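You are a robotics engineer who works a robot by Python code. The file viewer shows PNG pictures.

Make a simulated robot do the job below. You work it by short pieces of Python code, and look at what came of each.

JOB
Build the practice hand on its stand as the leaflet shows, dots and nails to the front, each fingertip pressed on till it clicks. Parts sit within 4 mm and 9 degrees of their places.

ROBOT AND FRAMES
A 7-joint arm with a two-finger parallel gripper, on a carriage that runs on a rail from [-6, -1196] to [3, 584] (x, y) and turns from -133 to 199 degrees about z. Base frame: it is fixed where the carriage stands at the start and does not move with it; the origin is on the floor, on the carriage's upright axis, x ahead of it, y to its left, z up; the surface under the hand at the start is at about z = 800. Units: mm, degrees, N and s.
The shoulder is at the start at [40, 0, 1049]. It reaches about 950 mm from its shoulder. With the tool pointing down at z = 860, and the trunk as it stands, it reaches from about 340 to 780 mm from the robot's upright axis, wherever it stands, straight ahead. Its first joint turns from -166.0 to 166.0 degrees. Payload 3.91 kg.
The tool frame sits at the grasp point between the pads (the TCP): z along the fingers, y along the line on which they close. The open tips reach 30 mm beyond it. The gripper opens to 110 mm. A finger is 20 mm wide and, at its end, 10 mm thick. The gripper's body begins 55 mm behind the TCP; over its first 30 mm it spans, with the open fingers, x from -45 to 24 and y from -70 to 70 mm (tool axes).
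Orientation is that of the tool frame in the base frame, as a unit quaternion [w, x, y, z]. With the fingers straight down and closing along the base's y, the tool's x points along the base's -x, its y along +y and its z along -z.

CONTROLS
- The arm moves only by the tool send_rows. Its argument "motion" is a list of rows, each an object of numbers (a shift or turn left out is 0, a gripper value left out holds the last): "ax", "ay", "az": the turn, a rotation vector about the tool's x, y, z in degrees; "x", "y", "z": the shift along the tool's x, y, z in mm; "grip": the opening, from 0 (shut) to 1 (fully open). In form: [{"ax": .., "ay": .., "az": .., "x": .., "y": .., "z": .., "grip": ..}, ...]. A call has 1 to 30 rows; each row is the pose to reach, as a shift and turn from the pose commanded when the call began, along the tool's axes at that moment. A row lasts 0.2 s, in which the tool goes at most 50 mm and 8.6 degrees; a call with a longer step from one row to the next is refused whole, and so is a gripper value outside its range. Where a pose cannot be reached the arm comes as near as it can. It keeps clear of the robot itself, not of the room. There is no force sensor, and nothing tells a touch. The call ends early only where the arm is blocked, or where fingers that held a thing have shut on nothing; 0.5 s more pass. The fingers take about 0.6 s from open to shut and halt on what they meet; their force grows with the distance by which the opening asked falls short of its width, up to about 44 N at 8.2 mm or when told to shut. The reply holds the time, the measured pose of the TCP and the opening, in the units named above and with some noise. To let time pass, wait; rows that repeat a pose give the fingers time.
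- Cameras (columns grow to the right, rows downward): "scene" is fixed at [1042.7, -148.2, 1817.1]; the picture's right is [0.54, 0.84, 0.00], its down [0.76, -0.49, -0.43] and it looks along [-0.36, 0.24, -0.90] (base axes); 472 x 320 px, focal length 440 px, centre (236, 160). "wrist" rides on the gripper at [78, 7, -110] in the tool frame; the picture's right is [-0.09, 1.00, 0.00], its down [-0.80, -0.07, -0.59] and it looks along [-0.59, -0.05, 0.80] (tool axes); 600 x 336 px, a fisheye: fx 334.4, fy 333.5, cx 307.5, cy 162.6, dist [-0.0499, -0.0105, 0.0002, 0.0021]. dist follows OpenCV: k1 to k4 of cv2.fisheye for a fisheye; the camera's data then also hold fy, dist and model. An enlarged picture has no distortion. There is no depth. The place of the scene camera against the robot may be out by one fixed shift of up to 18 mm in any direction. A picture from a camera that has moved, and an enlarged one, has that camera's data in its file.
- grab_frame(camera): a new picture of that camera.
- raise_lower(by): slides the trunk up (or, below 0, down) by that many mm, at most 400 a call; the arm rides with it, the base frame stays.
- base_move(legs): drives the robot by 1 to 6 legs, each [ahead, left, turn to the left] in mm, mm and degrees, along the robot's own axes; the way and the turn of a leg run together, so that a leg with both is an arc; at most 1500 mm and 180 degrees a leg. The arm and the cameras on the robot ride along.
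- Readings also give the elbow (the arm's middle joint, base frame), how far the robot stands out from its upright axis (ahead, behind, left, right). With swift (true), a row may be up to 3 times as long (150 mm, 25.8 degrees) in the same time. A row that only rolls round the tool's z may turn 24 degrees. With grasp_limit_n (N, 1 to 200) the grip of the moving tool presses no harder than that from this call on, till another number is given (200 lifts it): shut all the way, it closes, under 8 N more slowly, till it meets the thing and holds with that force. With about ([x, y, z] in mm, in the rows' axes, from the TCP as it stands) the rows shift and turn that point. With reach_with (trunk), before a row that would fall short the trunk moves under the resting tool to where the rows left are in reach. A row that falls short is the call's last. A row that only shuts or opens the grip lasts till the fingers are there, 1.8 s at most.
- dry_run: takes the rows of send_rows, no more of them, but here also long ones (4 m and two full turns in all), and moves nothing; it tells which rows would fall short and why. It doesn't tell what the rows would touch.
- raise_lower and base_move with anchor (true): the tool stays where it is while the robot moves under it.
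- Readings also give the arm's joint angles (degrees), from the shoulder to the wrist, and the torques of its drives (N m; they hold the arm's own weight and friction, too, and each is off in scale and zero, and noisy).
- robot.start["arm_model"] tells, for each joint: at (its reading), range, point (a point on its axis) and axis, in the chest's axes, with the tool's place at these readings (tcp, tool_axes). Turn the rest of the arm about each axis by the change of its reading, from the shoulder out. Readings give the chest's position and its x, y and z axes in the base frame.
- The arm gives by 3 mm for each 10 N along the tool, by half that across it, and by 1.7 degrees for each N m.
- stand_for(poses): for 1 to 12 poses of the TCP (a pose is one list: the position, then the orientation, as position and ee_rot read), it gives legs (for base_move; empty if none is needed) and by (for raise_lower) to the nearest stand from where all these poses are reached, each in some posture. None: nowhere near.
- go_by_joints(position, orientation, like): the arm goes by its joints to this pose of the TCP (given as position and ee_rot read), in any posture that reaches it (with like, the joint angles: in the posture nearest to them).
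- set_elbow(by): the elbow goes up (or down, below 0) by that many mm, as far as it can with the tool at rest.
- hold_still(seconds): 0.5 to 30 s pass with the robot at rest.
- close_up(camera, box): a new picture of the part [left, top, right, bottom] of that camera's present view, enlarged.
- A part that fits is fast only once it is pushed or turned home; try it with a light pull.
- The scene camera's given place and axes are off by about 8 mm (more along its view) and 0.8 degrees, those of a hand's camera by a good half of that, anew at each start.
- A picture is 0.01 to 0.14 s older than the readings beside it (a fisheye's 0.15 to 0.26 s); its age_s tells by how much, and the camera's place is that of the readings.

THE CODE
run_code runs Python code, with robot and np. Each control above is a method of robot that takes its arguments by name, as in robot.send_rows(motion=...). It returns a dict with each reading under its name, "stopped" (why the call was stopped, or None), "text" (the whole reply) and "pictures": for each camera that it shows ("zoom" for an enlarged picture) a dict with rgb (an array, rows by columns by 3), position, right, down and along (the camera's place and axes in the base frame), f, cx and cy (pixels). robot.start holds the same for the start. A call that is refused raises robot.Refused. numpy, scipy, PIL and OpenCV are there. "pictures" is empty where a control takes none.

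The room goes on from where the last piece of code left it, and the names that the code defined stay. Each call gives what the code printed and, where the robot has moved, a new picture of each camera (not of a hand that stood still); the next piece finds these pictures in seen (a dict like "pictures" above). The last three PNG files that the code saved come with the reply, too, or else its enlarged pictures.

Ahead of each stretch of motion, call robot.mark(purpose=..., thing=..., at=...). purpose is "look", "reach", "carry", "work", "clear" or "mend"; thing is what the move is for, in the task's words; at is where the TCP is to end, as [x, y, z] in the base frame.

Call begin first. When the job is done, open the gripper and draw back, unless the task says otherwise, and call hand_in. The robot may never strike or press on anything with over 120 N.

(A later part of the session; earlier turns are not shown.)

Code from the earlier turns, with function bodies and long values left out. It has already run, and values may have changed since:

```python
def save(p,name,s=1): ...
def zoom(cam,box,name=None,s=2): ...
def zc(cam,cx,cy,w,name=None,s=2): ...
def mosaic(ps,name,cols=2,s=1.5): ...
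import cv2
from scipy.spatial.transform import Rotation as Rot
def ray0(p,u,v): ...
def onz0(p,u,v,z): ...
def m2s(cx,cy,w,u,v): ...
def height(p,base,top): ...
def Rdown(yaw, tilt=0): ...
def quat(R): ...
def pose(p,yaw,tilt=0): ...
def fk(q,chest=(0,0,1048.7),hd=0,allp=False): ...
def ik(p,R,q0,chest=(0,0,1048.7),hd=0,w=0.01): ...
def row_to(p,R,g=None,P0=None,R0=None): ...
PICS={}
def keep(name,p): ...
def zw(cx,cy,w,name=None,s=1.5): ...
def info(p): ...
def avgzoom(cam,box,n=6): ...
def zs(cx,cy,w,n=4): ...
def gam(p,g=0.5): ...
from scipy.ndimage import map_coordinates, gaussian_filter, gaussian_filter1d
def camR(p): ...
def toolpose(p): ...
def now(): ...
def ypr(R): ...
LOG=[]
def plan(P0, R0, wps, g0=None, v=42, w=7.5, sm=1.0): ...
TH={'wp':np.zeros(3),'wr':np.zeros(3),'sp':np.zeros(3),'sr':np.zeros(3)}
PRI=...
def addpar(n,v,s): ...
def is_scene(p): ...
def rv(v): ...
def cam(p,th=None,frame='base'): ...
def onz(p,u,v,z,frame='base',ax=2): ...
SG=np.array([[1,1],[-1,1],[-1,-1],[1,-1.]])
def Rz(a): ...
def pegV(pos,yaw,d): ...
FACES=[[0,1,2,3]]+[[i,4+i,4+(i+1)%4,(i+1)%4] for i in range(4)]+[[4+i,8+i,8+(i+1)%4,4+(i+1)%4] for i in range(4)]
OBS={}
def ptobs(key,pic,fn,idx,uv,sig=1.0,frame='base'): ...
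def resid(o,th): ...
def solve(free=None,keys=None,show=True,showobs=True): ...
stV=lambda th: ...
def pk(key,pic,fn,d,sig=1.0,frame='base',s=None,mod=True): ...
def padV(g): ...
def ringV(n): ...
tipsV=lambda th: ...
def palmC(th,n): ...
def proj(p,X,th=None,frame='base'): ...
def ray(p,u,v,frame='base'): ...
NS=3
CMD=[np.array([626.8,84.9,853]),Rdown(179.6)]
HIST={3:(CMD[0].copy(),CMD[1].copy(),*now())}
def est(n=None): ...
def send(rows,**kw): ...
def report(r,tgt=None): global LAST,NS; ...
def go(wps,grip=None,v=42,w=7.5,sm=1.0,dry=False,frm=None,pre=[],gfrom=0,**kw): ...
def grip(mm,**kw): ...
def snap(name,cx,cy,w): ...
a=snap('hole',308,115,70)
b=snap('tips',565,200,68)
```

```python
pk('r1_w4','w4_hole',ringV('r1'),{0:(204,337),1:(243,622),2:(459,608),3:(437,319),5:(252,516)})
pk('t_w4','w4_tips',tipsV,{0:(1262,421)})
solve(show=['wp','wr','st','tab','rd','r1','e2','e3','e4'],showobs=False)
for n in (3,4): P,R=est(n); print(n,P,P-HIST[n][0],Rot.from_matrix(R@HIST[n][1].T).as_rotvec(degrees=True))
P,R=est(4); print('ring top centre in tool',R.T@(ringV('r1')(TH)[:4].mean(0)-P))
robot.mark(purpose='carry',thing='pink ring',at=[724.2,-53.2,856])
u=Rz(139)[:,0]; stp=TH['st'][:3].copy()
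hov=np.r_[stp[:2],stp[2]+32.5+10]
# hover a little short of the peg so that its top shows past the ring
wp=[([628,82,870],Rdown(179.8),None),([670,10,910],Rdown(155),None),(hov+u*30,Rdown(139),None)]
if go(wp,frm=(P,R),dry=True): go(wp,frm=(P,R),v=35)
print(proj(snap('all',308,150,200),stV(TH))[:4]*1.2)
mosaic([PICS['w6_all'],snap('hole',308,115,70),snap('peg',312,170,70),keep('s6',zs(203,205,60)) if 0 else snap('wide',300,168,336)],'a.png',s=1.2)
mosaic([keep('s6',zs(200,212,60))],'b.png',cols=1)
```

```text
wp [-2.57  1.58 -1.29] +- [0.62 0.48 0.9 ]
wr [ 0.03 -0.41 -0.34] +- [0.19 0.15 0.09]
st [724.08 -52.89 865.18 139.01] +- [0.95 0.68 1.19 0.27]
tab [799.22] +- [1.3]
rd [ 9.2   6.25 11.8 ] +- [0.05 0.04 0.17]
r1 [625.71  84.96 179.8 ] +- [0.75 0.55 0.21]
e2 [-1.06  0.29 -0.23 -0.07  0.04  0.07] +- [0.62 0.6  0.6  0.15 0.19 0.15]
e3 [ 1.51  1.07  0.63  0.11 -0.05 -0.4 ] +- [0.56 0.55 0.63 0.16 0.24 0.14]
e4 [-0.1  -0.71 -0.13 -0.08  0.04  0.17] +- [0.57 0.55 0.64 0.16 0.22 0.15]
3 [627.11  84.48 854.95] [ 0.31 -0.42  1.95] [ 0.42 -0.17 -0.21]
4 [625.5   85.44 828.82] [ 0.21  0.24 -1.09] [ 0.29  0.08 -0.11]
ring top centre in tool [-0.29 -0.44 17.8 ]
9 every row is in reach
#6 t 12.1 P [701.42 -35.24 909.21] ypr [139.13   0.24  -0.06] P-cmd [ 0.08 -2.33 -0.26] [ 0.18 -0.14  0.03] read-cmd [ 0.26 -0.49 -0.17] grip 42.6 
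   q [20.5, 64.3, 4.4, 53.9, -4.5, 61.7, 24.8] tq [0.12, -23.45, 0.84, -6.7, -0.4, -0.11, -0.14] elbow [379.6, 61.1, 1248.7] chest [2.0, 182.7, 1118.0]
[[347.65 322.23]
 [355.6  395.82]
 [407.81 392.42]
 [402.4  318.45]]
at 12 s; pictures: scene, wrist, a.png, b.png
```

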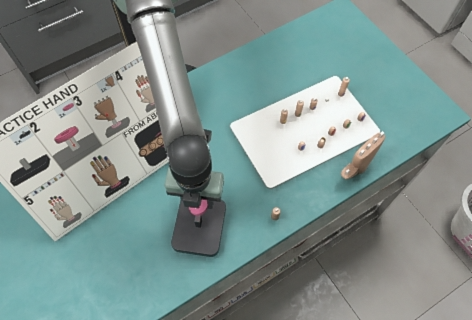

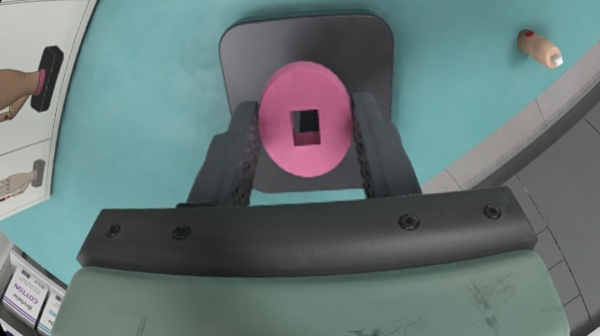

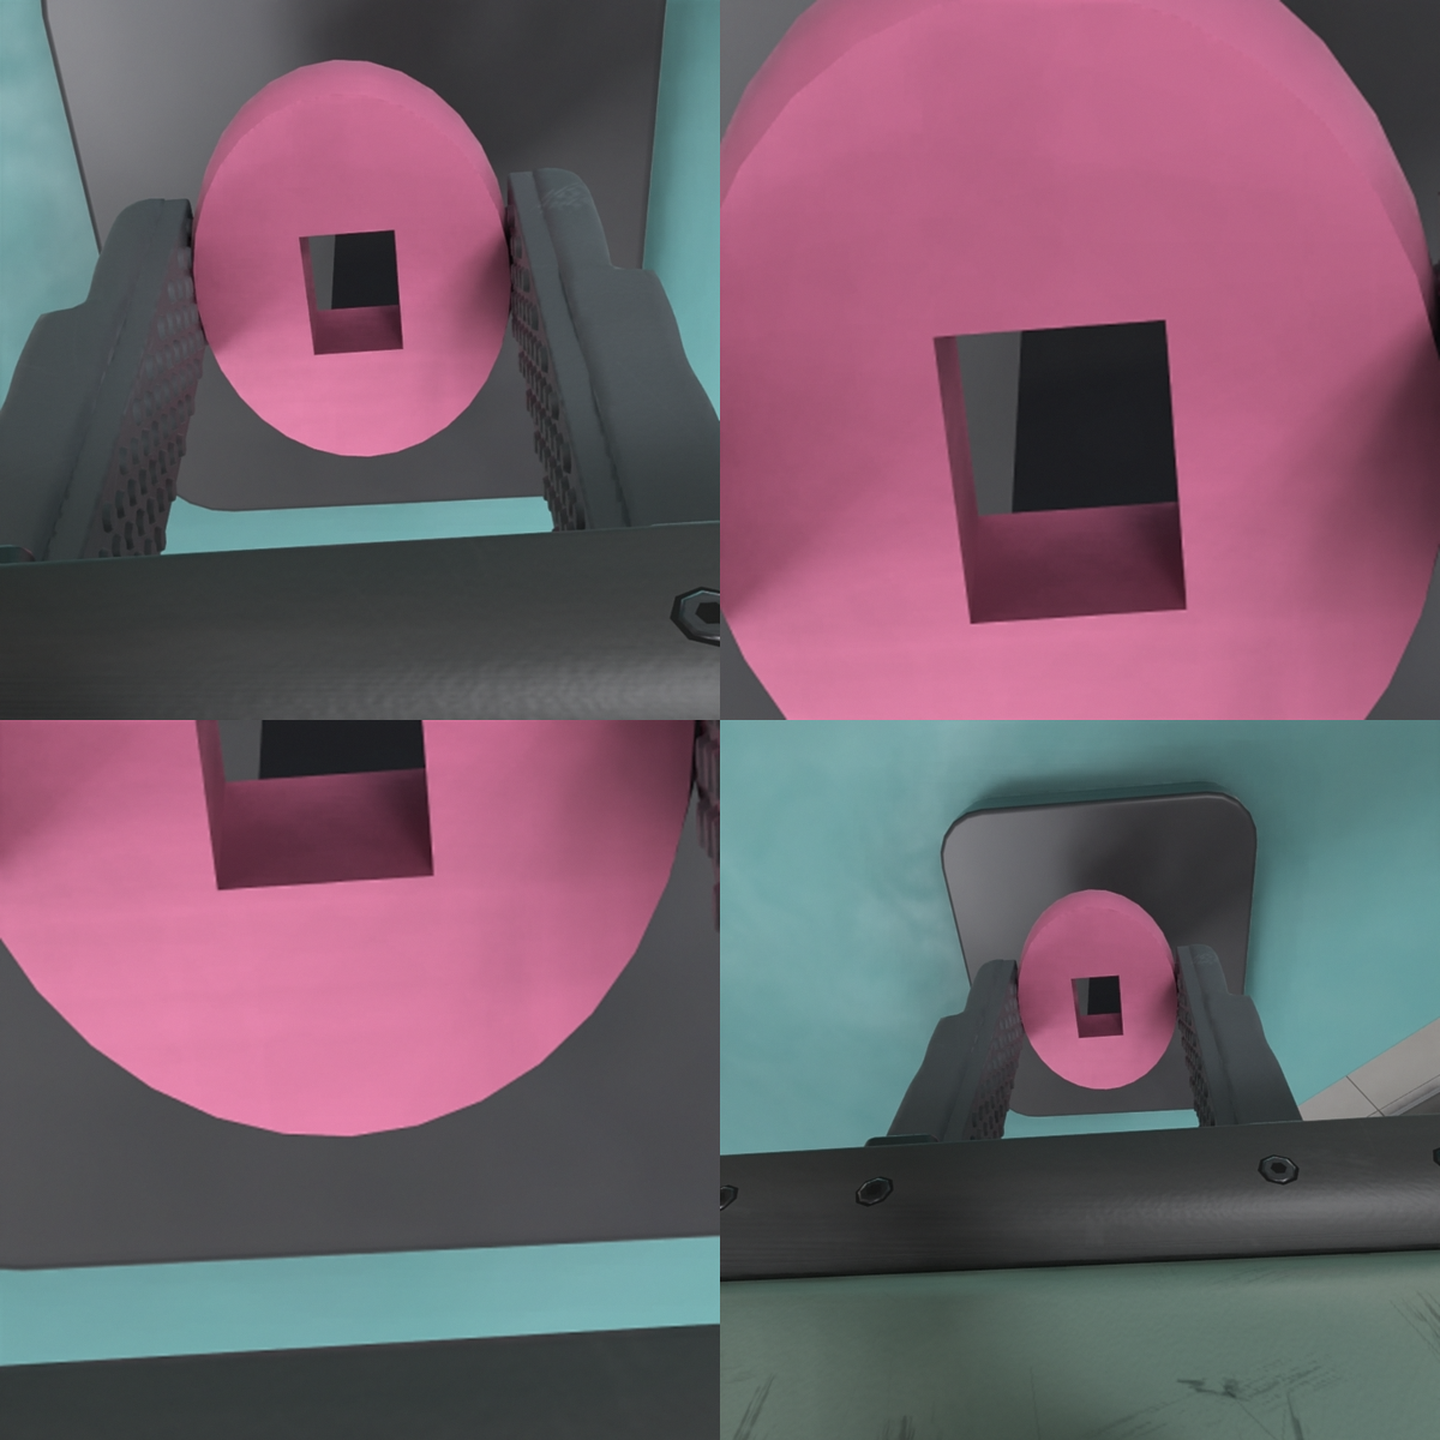

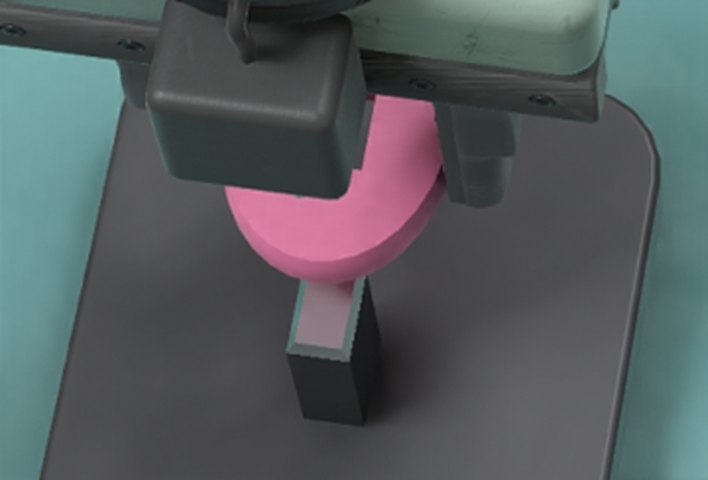

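```python
for n,k in [(0,'w0_ring'),(1,'w1_peg'),(2,'w2_peg')]: HIST[n]=(*toolpose(PICS[k]),*toolpose(PICS[k]))
def poseof(th,n):
    P,R=HIST[n][2:4]; e=th['e%d'%n]; return P+e[:3],rv(e[3:])@R
addpar('scr',[-22,33,57,-62],[5,5,5,8])
def scrT(th,s=1):
    x,a,b,z=th['scr']; return np.array([[s*x,-b,z],[s*x,-a,z],[s*x,a,z],[s*x,b,z]])
def ontool(n,fn):
    def f(th):
        P,R=poseof(th,n); return fn(th)@R.T+P
    return f
pk('sc1a','s1_gripL',ontool(1,scrT),{1:(917,55)}); pk('sc1b','s1_gripR',ontool(1,scrT),{2:(14,631),3:(185,548)})
pk('sc1c','s1_grip',ontool(1,scrT),{0:(168,311),1:(230,280),2:(381,209),3:(441,180)})
pk('sc2','s2_ring',ontool(2,scrT),{0:(440,274),1:(572,205)}); pk('sc3','s3_ring',ontool(3,scrT),{0:(124,234),1:(248,163)}); pk('sc3b','s3_g',ontool(3,scrT),{3:(1239,170)})
pk('sc5','s5_ring',ontool(5,scrT),{0:(145,305),1:(266,236)}); pk('sc6','s6',ontool(6,scrT),{0:(5,33),1:(129,45),2:(421,84),3:(541,100)})
OBS['e45']=dict(kind='fn',fn=lambda th:(th['e4']-th['e5'])/[.08,.08,.08,.02,.02,.02])
addpar('scx',[0],[3])
def scrT(th,s=1):
    x,a,b,z=th['scr']; x2=x+th['scx'][0]; return np.array([[s*x2,-b,z],[s*x,-a,z],[s*x,a,z],[s*x2,b,z]])
for k,o in OBS.items():
    if k.startswith('sc'): o['fn']=ontool(int(k[2]),scrT)
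def sample(p,uv):
    if '_f' not in p: p['_f']=gaussian_filter(p['rgb'].astype(float),(0.8,0.8,0))
    return np.stack([map_coordinates(p['_f'][...,c],[uv[...,1]-.5,uv[...,0]-.5],order=1,mode='nearest') for c in range(3)],-1)
def findedge(p,c,nrm,rad,half=4,prior=None):
    t=np.array([-nrm[1],nrm[0]]); s=np.arange(-rad-2,rad+2.01,.25)
    g=c+s[:,None,None]*nrm+np.linspace(-half,half,9)[None,:,None]*t
    pr=sample(p,g).mean(1); d=gaussian_filter1d(pr,2,axis=0,order=1)*4
    L=d@[.3,.59,.11]; m=np.sqrt(L**2+0.25*((d-L[:,None])**2).sum(1))
    mw=m*(np.exp(-.5*(s/prior)**2) if prior else 1); mw[np.abs(s)>rad]=0; i=int(np.argmax(mw))
    while 0<i<len(m)-1 and max(m[i-1],m[i+1])>m[i]: i+=1 if m[i+1]>m[i-1] else -1
    return c+s[i]*nrm,m[i]
def edgeobs(key,pic,fn,segs,rad=5,sig=1.0,frame='base',s=None):
    # segs: (i,j,(u,v),(u,v)) in shown pixels
    p=PICS[pic]; s=s or (1.5 if is_scene(p) else 1.2); H,W=p['rgb'].shape[:2]; idx=[];uv=[]
    for i,j,a,b in segs:
        a=np.array(a)/s%[W,H]; b=np.array(b)/s%[W,H]; t=(b-a)/np.linalg.norm(b-a); n=np.array([-t[1],t[0]])
        for f in (0,.33,.67,1): idx.append((i,j)); uv.append(findedge(p,a+(b-a)*f,n,rad)[0])
    OBS[key]=dict(kind='edge',pic=pic,fn=fn,idx=np.array(idx),uv=np.array(uv),sig=sig,frame=frame)
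addpar('pl',[70,55,-0.7],[5,5,.4])
plV=lambda th:np.c_[SG*th['pl'][:2],np.ones(4)*(th['pl'][2]-th['std'][4])]@Rz(th['st'][3]).T+th['st'][:3]
edgeobs('pl_s0','s0_stand',plV,[(0,1,(150,55),(113,235)),(0,3,(205,24),(325,40))],s=1)
edgeobs('pl_w1','w1_stand',plV,[(1,2,(90,528),(270,637)),(2,3,(400,617),(640,400))])
edgeobs('pl_w6','w6_all',plV,[(0,1,(46,15),(95,230)),(2,3,(665,15),(647,250)),(1,2,(240,510),(530,497))])
edgeobs('pl_w6b','w6_peg',plV,[(1,2,(60,1268),(700,1237))],sig=2)
edgeobs('pl_w2','w2_peg',plV,[(1,2,(95,468),(200,504))],sig=2)
edgeobs('st_w6','w6_hole',stV,[(4,8,(1024,345),(1014,500))])
solve(show=['wp','wr','sp','sr','st','pl','scr','scx','tab','e2','e3','e4','e6'])
mosaic([snap('thumb',541,49,60),PICS['w0_thumb']],'a.png',s=1.2)
```

```text
wp [-2.33  2.11 -1.61] +- [0.57 0.33 0.87]
wr [ 0.01 -0.55 -0.41] +- [0.16 0.11 0.08]
sp [ -0.28  -4.87 -18.42] +- [2.25 1.74 2.53]
sr [ 0.77 -0.19  0.  ] +- [0.1  0.1  0.12]
st [724.18 -53.26 865.3  138.68] +- [0.75 0.54 1.03 0.18]
tab [799.21] +- [1.14]
e2 [-0.51  0.06 -0.21  0.09  0.18 -0.01] +- [0.46 0.47 0.46 0.1  0.15 0.11]
e3 [ 1.2   1.    0.49  0.11 -0.67 -0.58] +- [0.43 0.43 0.51 0.1  0.19 0.11]
e4 [-0.24 -0.77  0.25 -0.1  -0.02 -0.03] +- [0.44 0.44 0.49 0.1  0.16 0.11]
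e6 [-0.19  1.12 -1.06  0.47  0.08  0.34] +- [0.52 0.51 0.6  0.14 0.16 0.16]
scr [-24.2   25.96  46.47 -66.7 ] +- [0.63 0.17 0.18 1.2 ]
scx [-0.15] +- [0.14]
pl [67.55 54.51 -0.72] +- [0.3  0.24 0.26]
{'st_s0': 0.53, 'st_w1': 0.65, 'st_w2': 0.75, 'pad2L': 0.37, 'pad2R': 0.91, 'pad0L': 0.31, 'pad0R': 0.42, 'r0_s': 0.43, 'r0_w': 0.44, 'r1_w': 0.44, 'r1_s': 0.64, 't_s1': 0.51, 't_s2': 0.1, 't_s3': 0.12, 't_w1': 0.25, 't_w2': 0.25, 'pm_s': 0.38, 'pm_w1': 0.34, 'pm_s2': 0.05, 'r1_w3': 0.46, 't_w3': 0.63, 'r1_w4': 0.38, 't_w4': 0.25, 'sc1a': 88.33, 'sc1b': 1.15, 'sc1c': 1.88, 'sc2': 0.55, 'sc3': 1.04, 'sc3b': 2.64, 'sc5': 0.75, 'sc6': 1.58, 'e45': 0.29, 'pl_s0': 0.49, 'pl_w1': 0.27, 'pl_w6': 0.4, 'pl_w6b': 0.47, 'pl_w2': 0.1, 'st_w6': 0.53}
at 12 s; pictures: a.png
```

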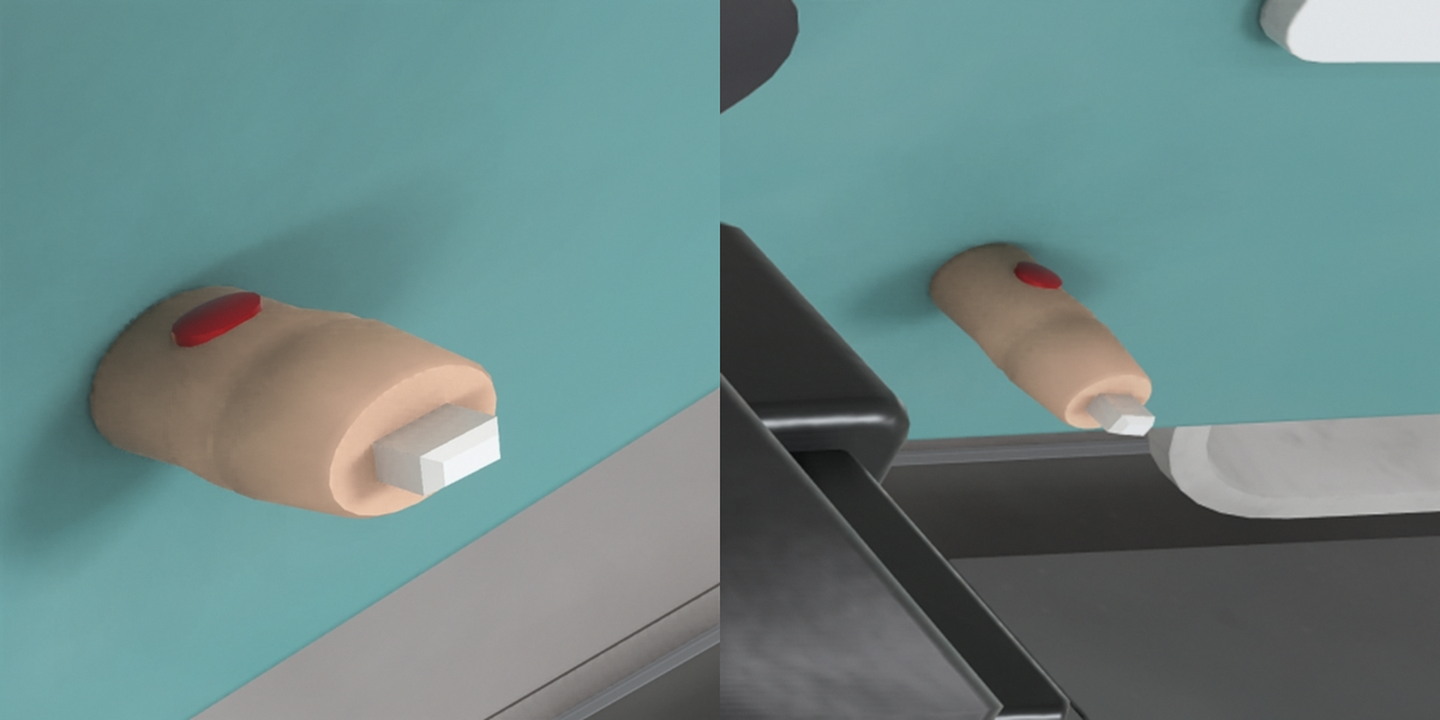

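```python
OBS['sc1a']['idx']=np.array([0])
del TH['scx']; addpar('scr',[-24,-46.5,-26,26,46.5,-67],[3,3,3,3,3,5])
def scrT(th):
    s=th['scr']; return np.array([[s[0],y,s[5]] for y in s[1:5]])
for k,o in OBS.items():
    if k.startswith('sc'): o['fn']=ontool(int(k[2]),scrT)
def visedges(V,o,bottom=False):
    C=V.mean(0); E={}
    for F in FACES:
        n=np.cross(V[F[1]]-V[F[0]],V[F[2]]-V[F[0]]); c=V[F].mean(0); n*=np.sign(n@(c-C))
        if n@(o-c)>0:
            for i in range(4):
                e=tuple(sorted((F[i],F[(i+1)%4]))); E[e]=E.get(e,0)+1
    return {e:c for e,c in E.items() if bottom or e[0]<8}
def autopeg(key,pic,fn,rad=2.5,thr=2.0,frame='base',sig=0.8,only=None,shift=(0,0),mask=None,bottom=True):
    p=PICS[pic]; V=fn(TH); q=proj(p,V,None,frame)+shift; o,_=cam(p,None,frame); H,W=p['rgb'].shape[:2]; idx=[];uv=[]
    E=visedges(V,o,bottom)
    def segd(c,e):
        a,b=q[list(e)]; t=np.clip((c-a)@(b-a)/((b-a)@(b-a)),0,1); return np.linalg.norm(a+t*(b-a)-c)
    for e,cnt in E.items():
        if only and not only(e): continue
        a,b=q[list(e)]; L=np.linalg.norm(b-a)
        if L<11: continue
        t=(b-a)/L; n=np.array([-t[1],t[0]])
        for f in ([.5] if L<20 else [.3,.7] if L<70 else [.2,.5,.8]):
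            c=a+(b-a)*f
            if not(6<c[0]<W-6 and 6<c[1]<H-6) or (mask and not mask(c)): continue
            dm=min(segd(c,e2) for e2 in E if e2!=e)
            if dm<3 and cnt==2: continue
            x,m=findedge(p,c,n,rad,half=min(L*.15,8),prior=rad)
            if m>thr and np.linalg.norm(x-c)<=rad: idx.append(e); uv.append(x)
    if len(idx)<2: OBS.pop(key,None); return 0
    OBS[key]=dict(kind='edge',pic=pic,fn=fn,idx=np.array(idx),uv=np.array(uv),sig=sig,frame=frame,peg=True); return len(idx)
def overlay(pic,keys=None,extra=[],crop=None,size=600):
    p=PICS[pic]; H,W=p['rgb'].shape[:2]; x0,y0,w=crop or (0,0,max(W,H)); s=size/w
    im=cv2.warpAffine(p['rgb'],np.array([[s,0,s*(.5-x0)-.5],[0,s,s*(.5-y0)-.5]]),(size,size),flags=cv2.INTER_CUBIC)
    T=lambda c:tuple(int(v) for v in np.clip(((np.array(c)-[x0,y0])*s-.5)*16,-1e6,1e6).round())
    for k,o in OBS.items():
        if o.get('pic')!=pic or (keys and k not in keys): continue
        if o['kind']!='fn':
            V=o['fn'](TH); q=proj(p,V,None,o['frame'])
            if len(V)==12:
                for e in visedges(V,cam(p,None,o['frame'])[0],True): cv2.line(im,T(q[e[0]]),T(q[e[1]]),(0,200,0),1,cv2.LINE_AA,4)
        for c in o['uv']: cv2.circle(im,T(c),24,(255,0,0),-1,cv2.LINE_AA,4)
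    for q in extra:
        for a,b in zip(q[:-1],q[1:]): cv2.line(im,T(a),T(b),(0,80,255),1,cv2.LINE_AA,4)
    return dict(rgb=im)
def around(pic,X,w,frame='base'):
    c=proj(PICS[pic],np.array(X).reshape(-1,3).mean(0),None,frame); return (c[0]-w/2,c[1]-w/2,w)
addpar('fpd',[4,2.7,1,1.6,9],[1,1,.5,1,3]); addpar('fr0',[802,108,849,85],[20,20,20,20])
def fpegV(n): return lambda th:pegV(th[n][:3],th[n][3],th['fpd'])
pk('fr_w6','w6_thumb',fpegV('fr0'),{1:(444,461),2:(445,485),3:(500,459),0:(499,436),5:(421,455),6:(423,495),4:(497,417),9:(373,442),10:(376,481),8:(449,403)})
pk('fr_s','s0_thumb',fpegV('fr0'),{1:(357,665),0:(393,650),3:(402,669),2:(367,682)},2)
solve(show=False,showobs=False)
for it in range(2):
    print(autopeg('fr_w6','w6_thumb',fpegV('fr0')),autopeg('fr_s','s0_thumb',fpegV('fr0')),autopeg('fr_w0','w0_thumb',fpegV('fr0')),[autopeg('st_'+k,k+'_peg',stV,mask=(lambda c:c[0]+c[1]<710 or c[1]<400) if k=='w2' else None) for k in ('s0','w1','w2')])
    solve(show=it and ['wp','wr','sp','sr','st','std','pl','scr','tab','e2','e3','e4','e6','fr0','fpd'],showobs=it)
mosaic([overlay(k,crop=around(k,fpegV('fr0')(TH),w),size=450) for k,w in [('w6_thumb',150),('s0_thumb',80),('w0_thumb',90)]]+[overlay(k,crop=around(k,stV(TH),w),size=450) for k,w in [('s0_peg',180),('w1_peg',220),('w2_peg',400)]],'a.png',cols=3,s=1)
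```

```text
24 15 6 [26, 27, 29]
24 14 7 [26, 27, 30]
wp [-2.44  1.69 -1.57] +- [0.53 0.28 0.85]
wr [ 0.03 -0.43 -0.33] +- [0.14 0.09 0.08]
sp [ -0.93  -7.46 -20.92] +- [2.14 1.91 2.4 ]
sr [ 0.86 -0.06 -0.11] +- [0.09 0.11 0.11]
st [724.37 -53.21 865.09 138.65] +- [0.73 0.52 1.01 0.15]
std [ 9.01  6.04  1.52  2.27 42.01] +- [0.05 0.03 0.03 0.06 0.16]
tab [799.14] +- [1.09]
e2 [-0.55  0.01 -0.26  0.04  0.08  0.05] +- [0.46 0.46 0.45 0.09 0.14 0.1 ]
e3 [ 1.18  1.02  0.6   0.02 -0.72 -0.56] +- [0.43 0.43 0.5  0.1  0.19 0.11]
e4 [-0.23 -0.74  0.36 -0.17 -0.03 -0.01] +- [0.44 0.44 0.48 0.1  0.16 0.11]
e6 [ 0.05  1.12 -1.31  0.44  0.13  0.41] +- [0.51 0.5  0.5  0.13 0.14 0.12]
scr [-23.63 -46.57 -25.86  24.79  45.23 -64.38] +- [0.6  0.31 0.3  0.35 0.36 1.06]
pl [67.52 54.47 -0.74] +- [0.28 0.18 0.25]
fpd [3.52 2.54 0.99 1.55 8.02] +- [0.03 0.04 0.04 0.09 0.1 ]
fr0 [799.6  110.61 848.2   80.26] +- [0.84 0.59 1.1  0.83]
{'st_s0': 0.27, 'st_w1': 0.47, 'st_w2': 0.19, 'pad2L': 0.4, 'pad2R': 0.97, 'pad0L': 0.27, 'pad0R': 0.24, 'r0_s': 0.5, 'r0_w': 0.46, 'r1_w': 0.39, 'r1_s': 0.68, 't_s1': 0.55, 't_s2': 0.17, 't_s3': 0.34, 't_w1': 0.33, 't_w2': 0.17, 'pm_s': 0.39, 'pm_w1': 0.35, 'pm_s2': 0.1, 'r1_w3': 0.46, 't_w3': 0.64, 'r1_w4': 0.39, 't_w4': 0.23, 'sc1a': 0.95, 'sc1b': 0.65, 'sc1c': 0.65, 'sc2': 0.37, 'sc3': 1.35, 'sc3b': 1.25, 'sc5': 0.72, 'sc6': 1.44, 'e45': 0.31, 'pl_s0': 0.31, 'pl_w1': 0.25, 'pl_w6': 0.37, 'pl_w6b': 0.43, 'pl_w2': 0.04, 'st_w6': 0.6, 'fr_w6': 0.21, 'fr_s': 0.84, 'fr_w0': 0.31}
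at 12 s; pictures: a.png
```

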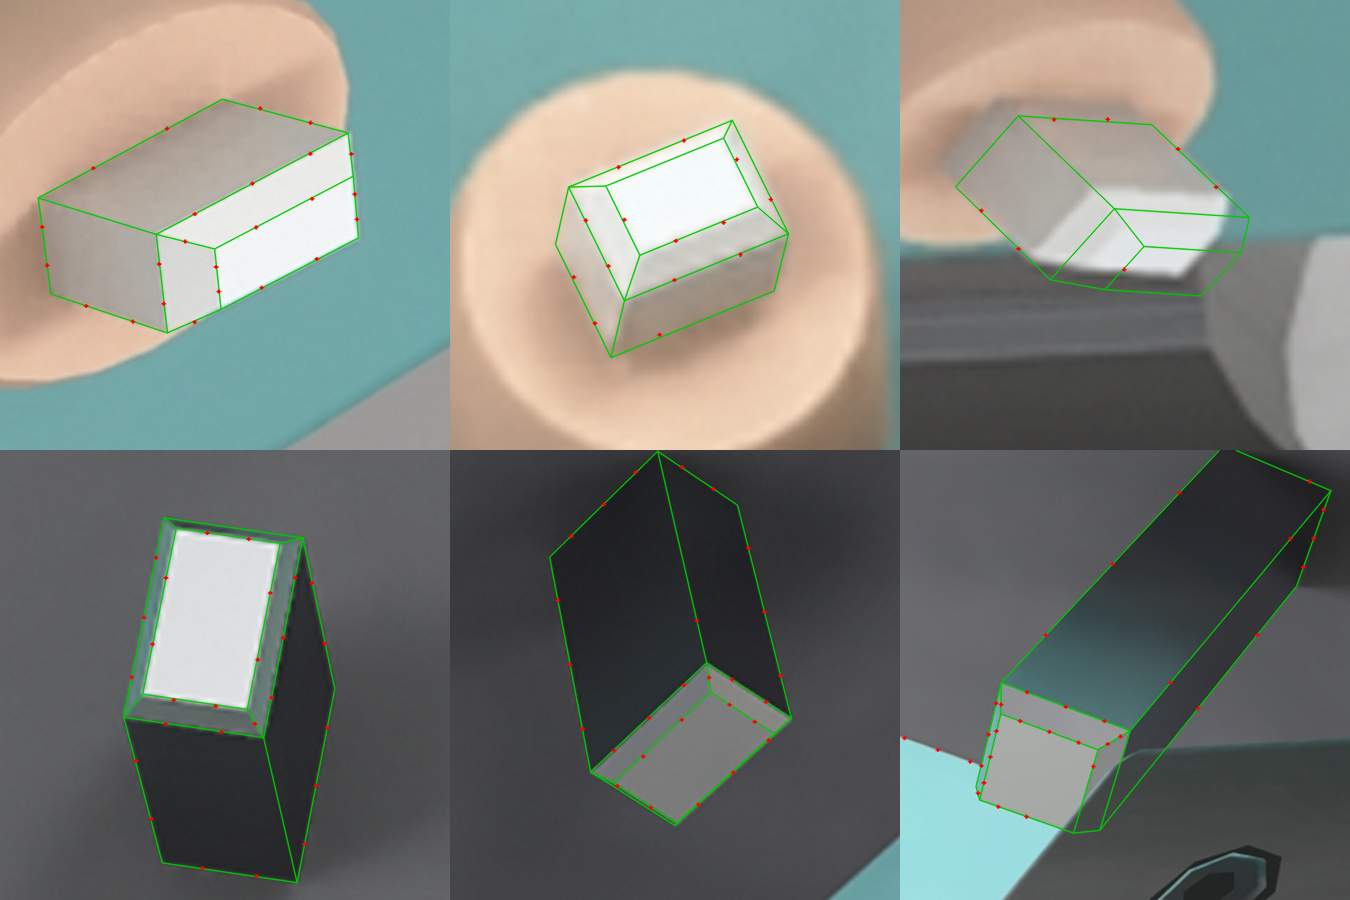

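```python
autopeg('fr_w0','w0_thumb',fpegV('fr0'),shift=(-4.5,-4.3))
addpar('rt',[0,0,17.8,0],[3,3,3,3])
def ringT(th):
    a,b,h=th['rd']; return np.r_[np.c_[SG*[a,-b],np.zeros(4)],np.c_[SG*[a,-b],h*np.ones(4)]]@Rz(th['rt'][3]).T+th['rt'][:3]
pk('rt6','w6_hole',ringT,{0:(933,337),1:(971,624),2:(1187,609),3:(1166,320),5:(978,516)},frame='tool')
OBS['rtz']=dict(kind='fn',fn=lambda th:np.array([(ontool(5,ringT)(th)[4:,2].mean()-th['tab'][0])/0.1]))
def rel(n):
    c=ontool(n,ringT)(TH)[4:].mean(0); print('ring bottom - peg top (stand axes)',Rz(TH['st'][3]).T@(c-TH['st'][:3]),'ypr',ypr(est(n)[1]),'stand yaw',TH['st'][3],'rt',TH['rt'],'true-cmd',est(n)[0]-HIST[n][0])
solve(keys=[k for k in OBS if not k.startswith('sc')],show=['wp','wr','e0','e1','e2','e3','e4','e6']); rel(6)
for k,o in OBS.items():
    if k.startswith('sc'): o['sig']=1.5
solve(show=['wp','wr','e0','e1','e2','e3','e4','e6'],showobs=False); rel(6)
mosaic([overlay('s6',extra=[proj(PICS['s6'],ontool(6,scrT)(TH)),proj(PICS['s6'],stV(TH))[[4,5,6,7]]],size=900)],'a.png',cols=1,s=1)
print(resid(OBS['sc6'],TH),resid(OBS['sc3'],TH))
```

```text
wp [-2.58  1.4  -1.66] +- [0.55 0.39 0.84]
wr [ 0.11 -0.35 -0.33] +- [0.15 0.13 0.08]
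e0 [-0.12 -0.3  -0.1  -0.11 -0.01 -0.1 ] +- [0.91 0.94 0.96 0.16 0.19 0.12]
e1 [-0.53 -0.79  0.08 -0.03 -0.07 -0.12] +- [0.75 0.76 0.83 0.12 0.16 0.11]
e2 [-0.83  0.02  0.04 -0.03 -0.03 -0.06] +- [0.49 0.48 0.49 0.12 0.16 0.11]
e3 [ 1.68  0.99  0.93  0.12 -0.1  -0.53] +- [0.47 0.45 0.55 0.14 0.23 0.12]
e4 [ 0.14 -0.79  0.01 -0.03 -0.04  0.07] +- [0.45 0.45 0.5  0.13 0.15 0.12]
e6 [-0.42  1.73 -0.87  0.05  0.21  0.33] +- [0.56 0.6  0.54 0.17 0.17 0.15]
{'st_s0': 0.17, 'st_w1': 0.38, 'st_w2': 0.16, 'pad2L': 0.4, 'pad2R': 0.95, 'pad0L': 0.24, 'pad0R': 0.25, 'r0_s': 0.32, 'r0_w': 0.34, 'r1_w': 0.24, 'r1_s': 0.57, 't_s1': 0.5, 't_s2': 0.05, 't_s3': 0.02, 't_w1': 0.18, 't_w2': 0.18, 'pm_s': 0.31, 'pm_w1': 0.22, 'pm_s2': 0.07, 'r1_w3': 0.23, 't_w3': 0.4, 'r1_w4': 0.3, 't_w4': 0.09, 'e45': 0.07, 'pl_s0': 0.3, 'pl_w1': 0.15, 'pl_w6': 0.15, 'pl_w6b': 0.2, 'pl_w2': 0.04, 'st_w6': 0.17, 'fr_w6': 0.18, 'fr_s': 0.83, 'fr_w0': 0.22, 'rt6': 0.33, 'rtz': 0.18}
ring bottom - peg top (stand axes) [30.18  0.33 13.7 ] ypr [139.46   0.04   0.04] stand yaw 138.68530597982652 rt [-0.18  0.01 17.42  0.11] true-cmd [-0.34 -0.61 -1.13]
wp [-2.28  1.55 -1.51] +- [0.52 0.31 0.82]
wr [-0.02 -0.38 -0.34] +- [0.14 0.1  0.08]
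e0 [-0.48 -0.52 -0.03 -0.1   0.01 -0.06] +- [0.91 0.94 0.96 0.15 0.18 0.12]
e1 [ 0.25 -0.21  0.3  -0.05  0.15 -0.11] +- [0.68 0.67 0.78 0.09 0.15 0.1 ]
e2 [-0.63 -0.02 -0.16  0.03  0.12  0.  ] +- [0.46 0.47 0.45 0.1  0.14 0.1 ]
e3 [ 1.25  1.08  0.91 -0.02 -0.54 -0.59] +- [0.43 0.44 0.51 0.1  0.19 0.11]
e4 [-0.11 -0.74  0.32 -0.16 -0.09 -0.01] +- [0.44 0.44 0.48 0.11 0.15 0.11]
e6 [-0.1   1.21 -1.55  0.36  0.15  0.49] +- [0.51 0.51 0.51 0.13 0.15 0.12]
ring bottom - peg top (stand axes) [29.33  0.62 12.66] ypr [139.62  -0.11  -0.23] stand yaw 138.70267319255075 rt [-0.46  0.   17.93  0.14] true-cmd [-0.02 -1.12 -1.81]
[ 2.7  -0.13  0.38  1.11  0.96  0.01  0.32 -0.55] [ 1.62 -0.29  1.92  0.6 ]
at 12 s; pictures: a.png
```

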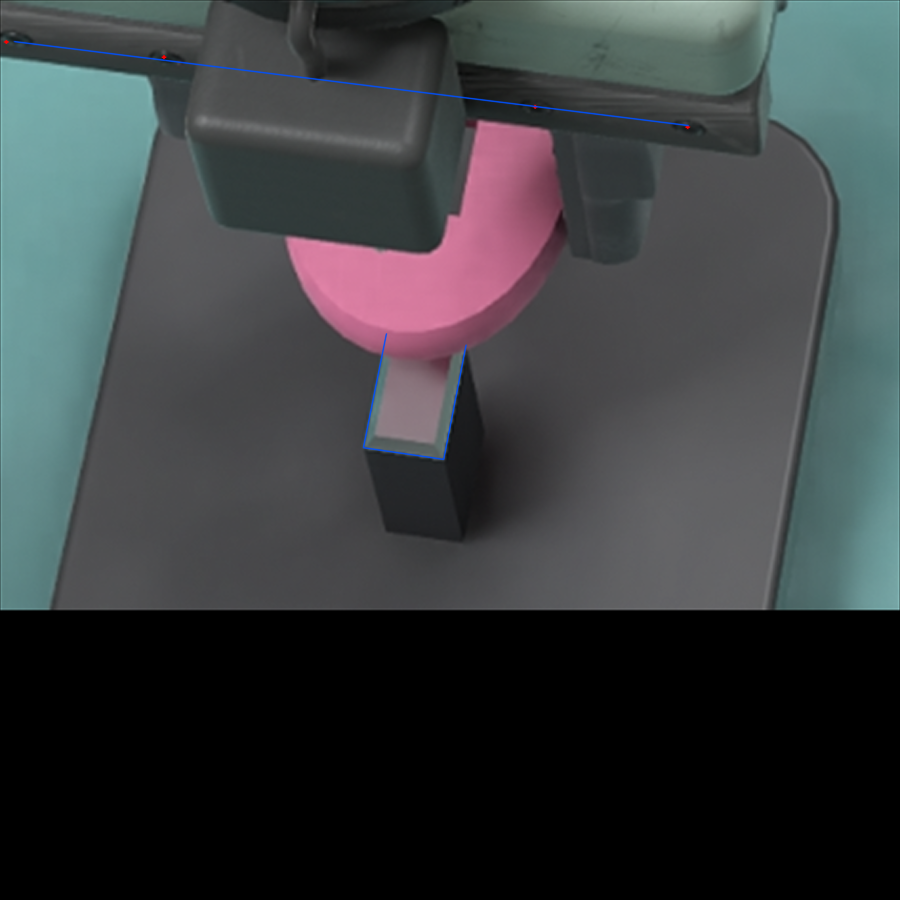

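```python
SCR={k:OBS.pop(k) for k in list(OBS) if k.startswith('sc')}; SCRP=TH.pop('scr')
solve(show=False,showobs=False)
Rt=Rdown(TH['st'][3]+TH['rt'][3]); off=ringT(TH)[4:].mean(0)
go([(TH['st'][:3]+[0,0,8]-Rt@off+u*8,Rt,None),(TH['st'][:3]+[0,0,2.5]-Rt@off,Rt,None,6)],frm=est(),v=15,sm=0.5)
a=snap('hole',308,115,70); snap('all',308,150,200); snap('thumb',541,25,50); snap('top',308,40,80)
mosaic([a,PICS['w7_all'],PICS['w7_thumb'],overlay('w7_hole',extra=[proj(a,stV(TH))[[0,1,2,3,0]]])],'a.png',s=1.2)
mosaic([keep('s7',zs(200,215,60))],'b.png',cols=1)
```

```text
#7 t 13.4 P [723.76 -54.06 897.11] ypr [138.27   0.16  -0.06] P-cmd [-0.36 -1.27 -1.27] [ 0.17 -0.09 -0.17] read-cmd [-0.82 -0.01  0.32] grip 42.6 
   q [20.8, 71.8, 4.2, 40.1, -4.3, 68.1, 24.2] tq [0.15, -24.32, 0.98, -7.03, -0.35, -0.05, -0.15] elbow [392.5, 55.9, 1201.3] chest [2.1, 182.7, 1118.0]
at 13 s; pictures: scene, wrist, a.png, b.png
```

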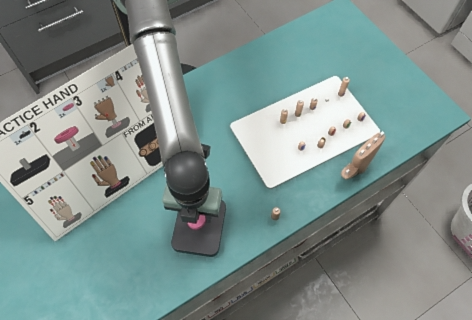

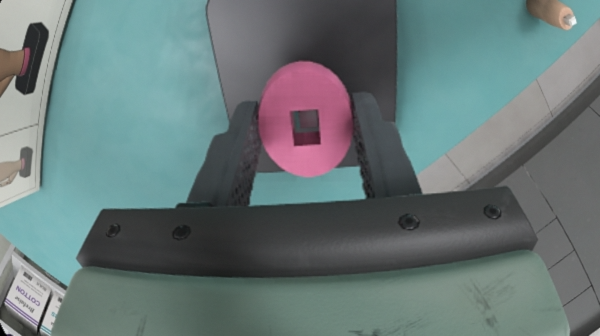

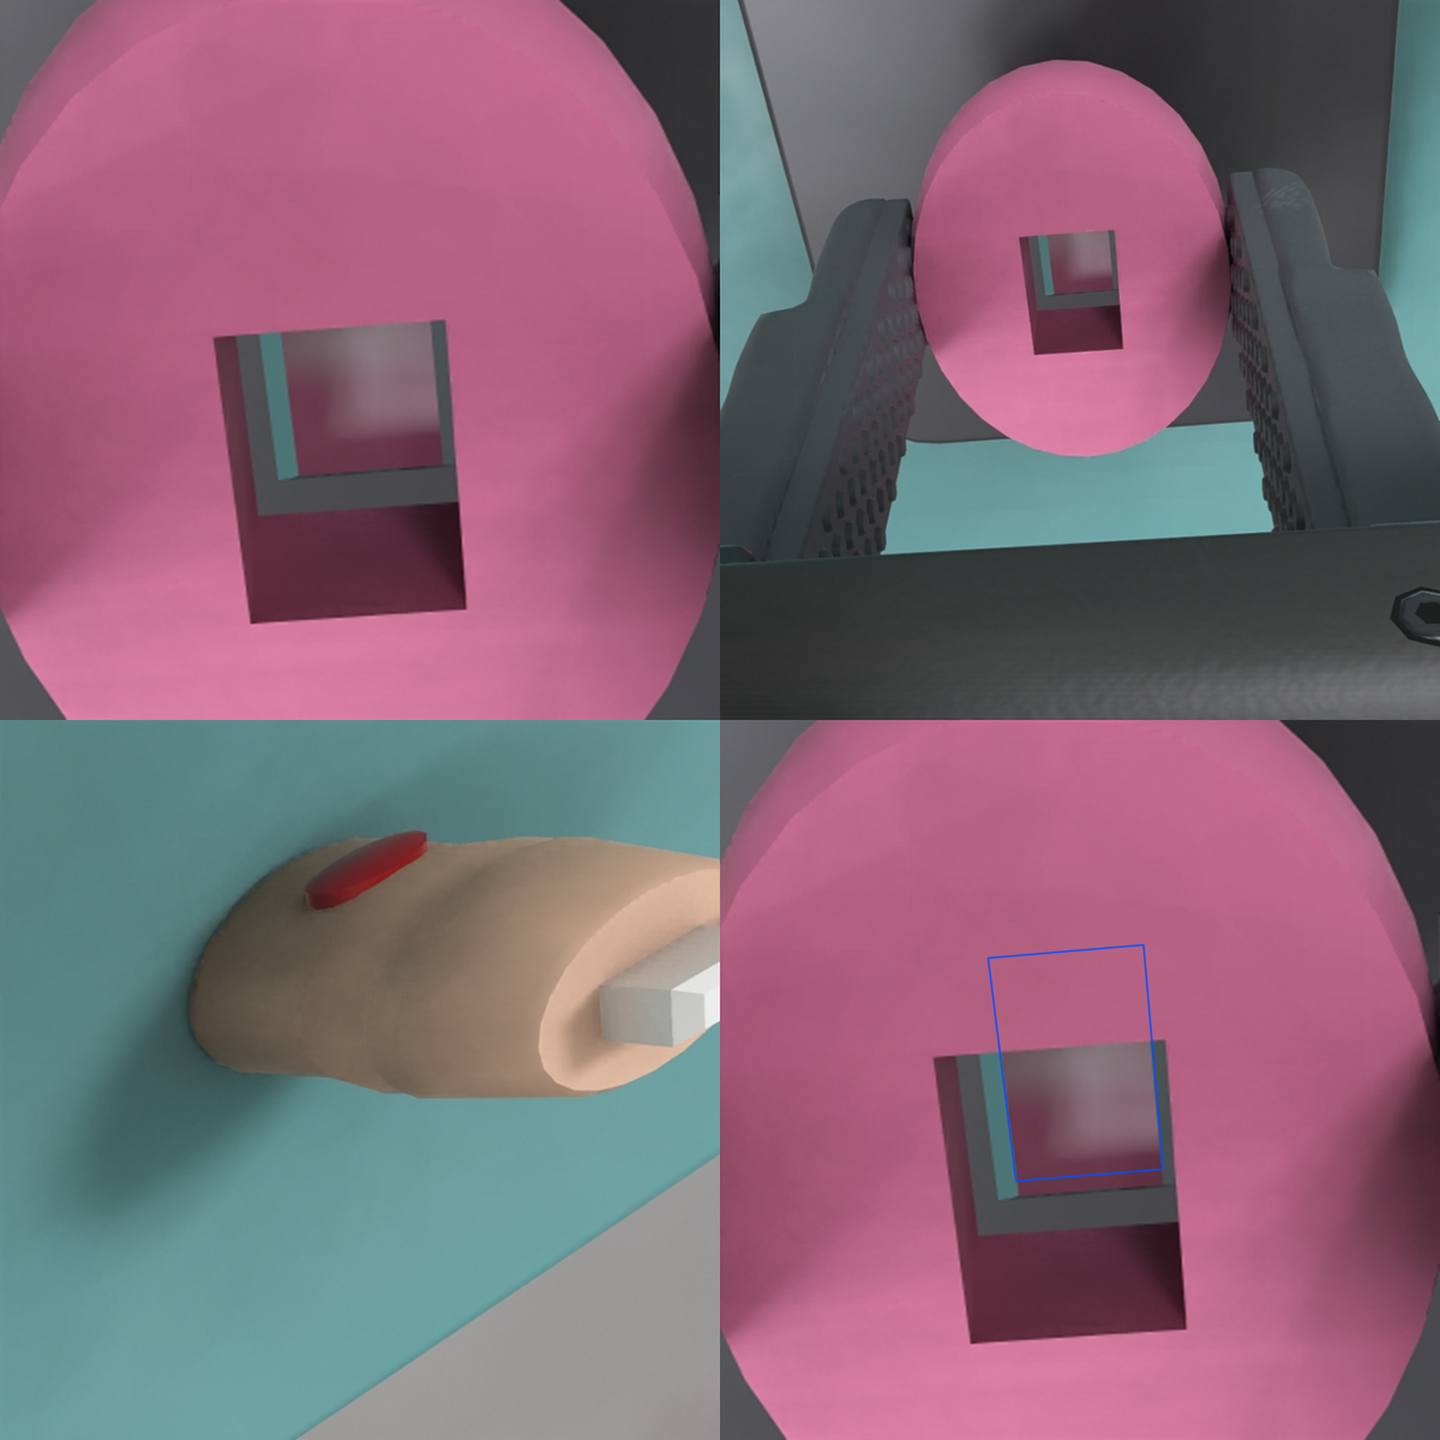

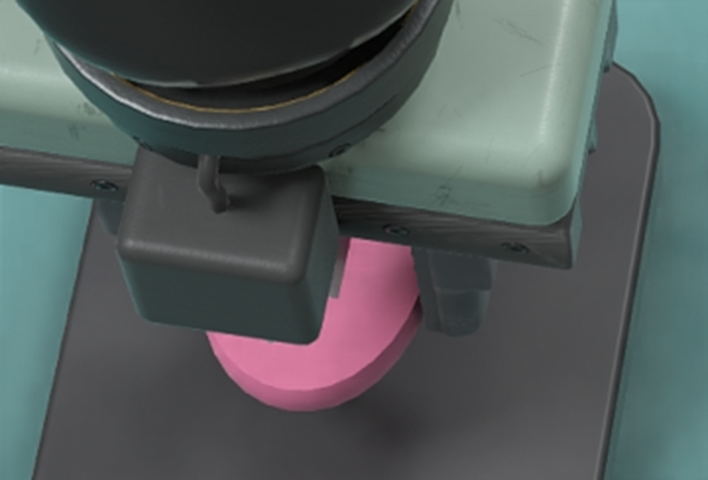

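```python
pk('st_w7','w7_hole',stV,{1:(299,476),2:(444,465),5:(279,481)})
edgeobs('pl_w7','w7_all',plV,[(0,1,(742,15),(808,250)),(2,3,(1398,15),(1381,250)),(1,2,(950,442),(995,438)),(1,2,(1180,425),(1235,421))])
pk('fr_w7','w7_thumb',fpegV('fr0'),{5:(671,990),6:(673,1046),9:(600,987),1:(704,994)},1.5)
solve(show=['wp','wr','e6','e7'],showobs=False); rel(6); rel(7)
print({k:np.abs(resid(OBS[k],TH)).max().round(2) for k in ['st_w7','pl_w7','fr_w7']})
```

```text
wp [-2.46  1.47 -1.77] +- [0.51 0.36 0.82]
wr [ 0.09 -0.37 -0.32] +- [0.14 0.12 0.08]
e6 [-0.15  1.55 -1.27  0.01  0.17  0.35] +- [0.5  0.55 0.49 0.16 0.15 0.14]
e7 [-1.04  1.02  1.18 -0.01 -0.02 -0.05] +- [0.51 0.49 0.48 0.13 0.14 0.12]
ring bottom - peg top (stand axes) [30.22  0.32 13.37] ypr [139.48   0.1    0.04] stand yaw 138.68901743007874 rt [-0.34 -0.   17.68  0.13] true-cmd [-0.07 -0.79 -1.53]
ring bottom - peg top (stand axes) [1.3  0.64 3.71] ypr [138.22   0.18  -0.07] stand yaw 138.68901743007874 rt [-0.34 -0.   17.68  0.13] true-cmd [-1.4  -0.24 -0.09]
{'st_w7': np.float64(0.49), 'pl_w7': np.float64(0.21), 'fr_w7': np.float64(1.17)}
at 13 s; pictures: none, as the robot has not moved
```

```python
robot.mark(purpose='carry',thing='pink ring',at=[724.3,-53.1,853])
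Rt=Rdown(TH['st'][3]+TH['rt'][3]); off=ringT(TH)[4:].mean(0)
go([(TH['st'][:3]+[0,0,0.6]-Rt@off,Rt,None,4)],frm=est(),v=15,sm=0.3)
a=snap('hole',308,115,70); snap('all',308,150,200); snap('thumb',568,25,50)
mosaic([a,PICS['w8_all'],PICS['w8_thumb']],'a.png',s=1.2)
```

```text
#8 t 14.0 P [723.9  -54.45 893.66] ypr [139.15  -0.25  -0.03] P-cmd [-1.7  -1.24 -1.62] [0.36 0.05 0.11] read-cmd [-1.91  0.51 -0.27] grip 42.6 
   q [20.8, 72.8, 4.4, 38.6, -4.4, 68.9, 23.3] tq [0.07, -24.26, 0.73, -6.8, -0.44, -0.31, -0.11] elbow [394.1, 52.2, 1194.0] chest [1.7, 182.3, 1119.5]
at 14 s; pictures: scene, wrist, a.png
```

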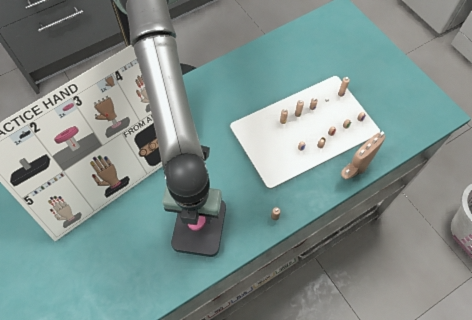

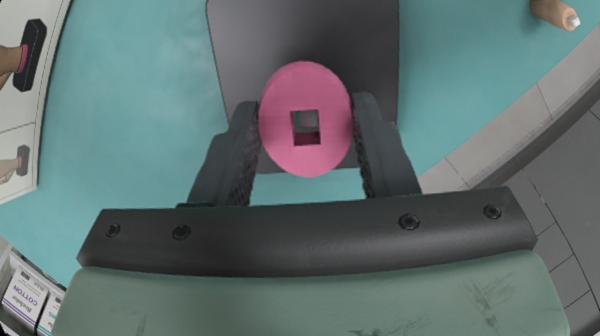

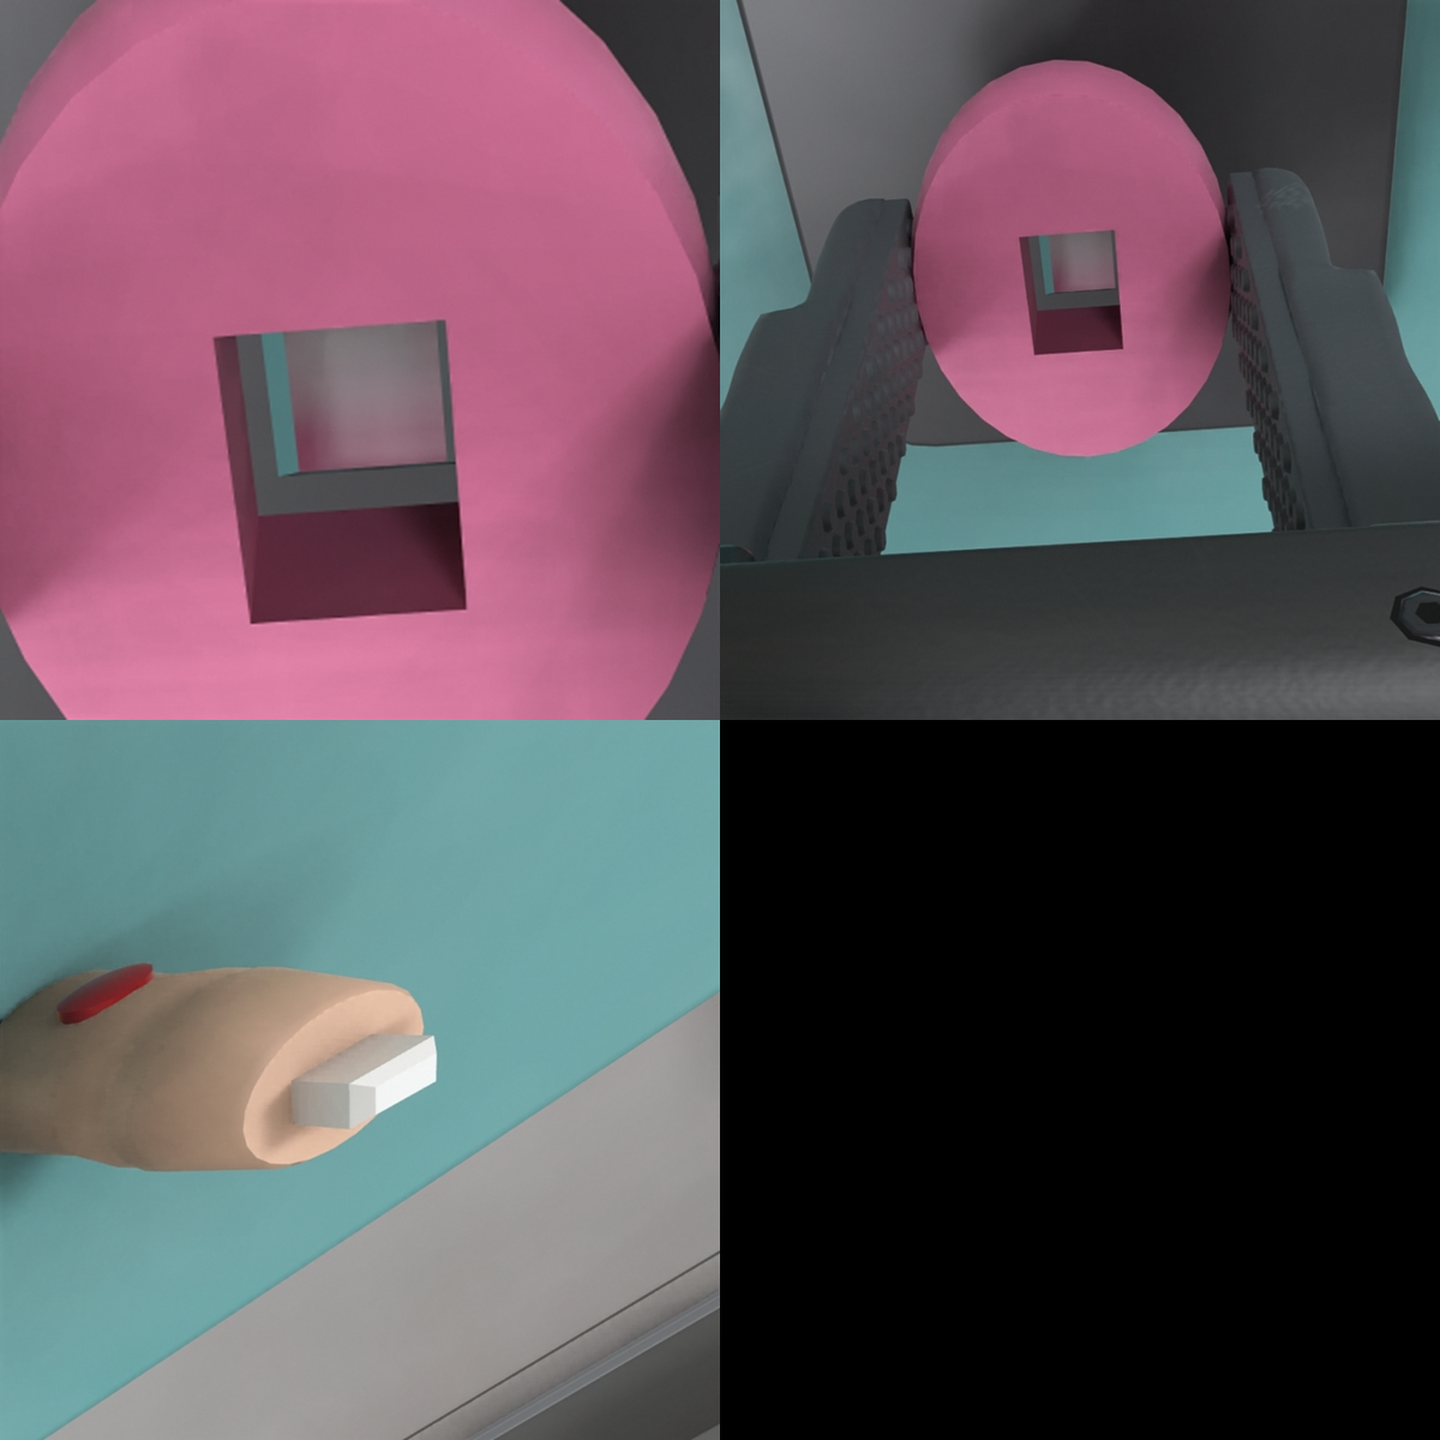

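```python
pk('st_w8','w8_hole',stV,{1:(300,471),2:(447,459),5:(279,477)})
edgeobs('pl_w8','w8_all',plV,[(0,1,(738,15),(803,250)),(2,3,(1406,15),(1386,250)),(1,2,(950,445),(995,442)),(1,2,(1180,429),(1235,426))])
pk('fr_w8','w8_thumb',fpegV('fr0'),{5:(349,1084),6:(350,1129),9:(292,1081),1:(375,1087),4:(434,1035),3:(436,1080)},1.5)
solve(show=['wp','wr','e8'],showobs=False); rel(7); rel(8)
print({k:np.abs(resid(OBS[k],TH)).max().round(2) for k in ['st_w8','pl_w8','fr_w8']})
```

```text
wp [-2.52  1.54 -1.81] +- [0.49 0.34 0.82]
wr [ 0.11 -0.4  -0.32] +- [0.13 0.11 0.08]
e8 [ 0.42 -0.4   1.21  0.01  0.06 -0.36] +- [0.45 0.44 0.44 0.12 0.13 0.11]
ring bottom - peg top (stand axes) [1.21 0.64 3.55] ypr [138.28   0.2   -0.09] stand yaw 138.74552378557527 rt [-0.4   0.   17.77  0.15] true-cmd [-1.42 -0.15 -0.37]
ring bottom - peg top (stand axes) [-1.01  1.05  0.4 ] ypr [138.79  -0.3    0.  ] stand yaw 138.74552378557527 rt [-0.4   0.   17.77  0.15] true-cmd [-1.28 -1.64 -0.4 ]
{'st_w8': np.float64(1.12), 'pl_w8': np.float64(0.29), 'fr_w8': np.float64(0.46)}
at 14 s; pictures: none, as the robot has not moved
```

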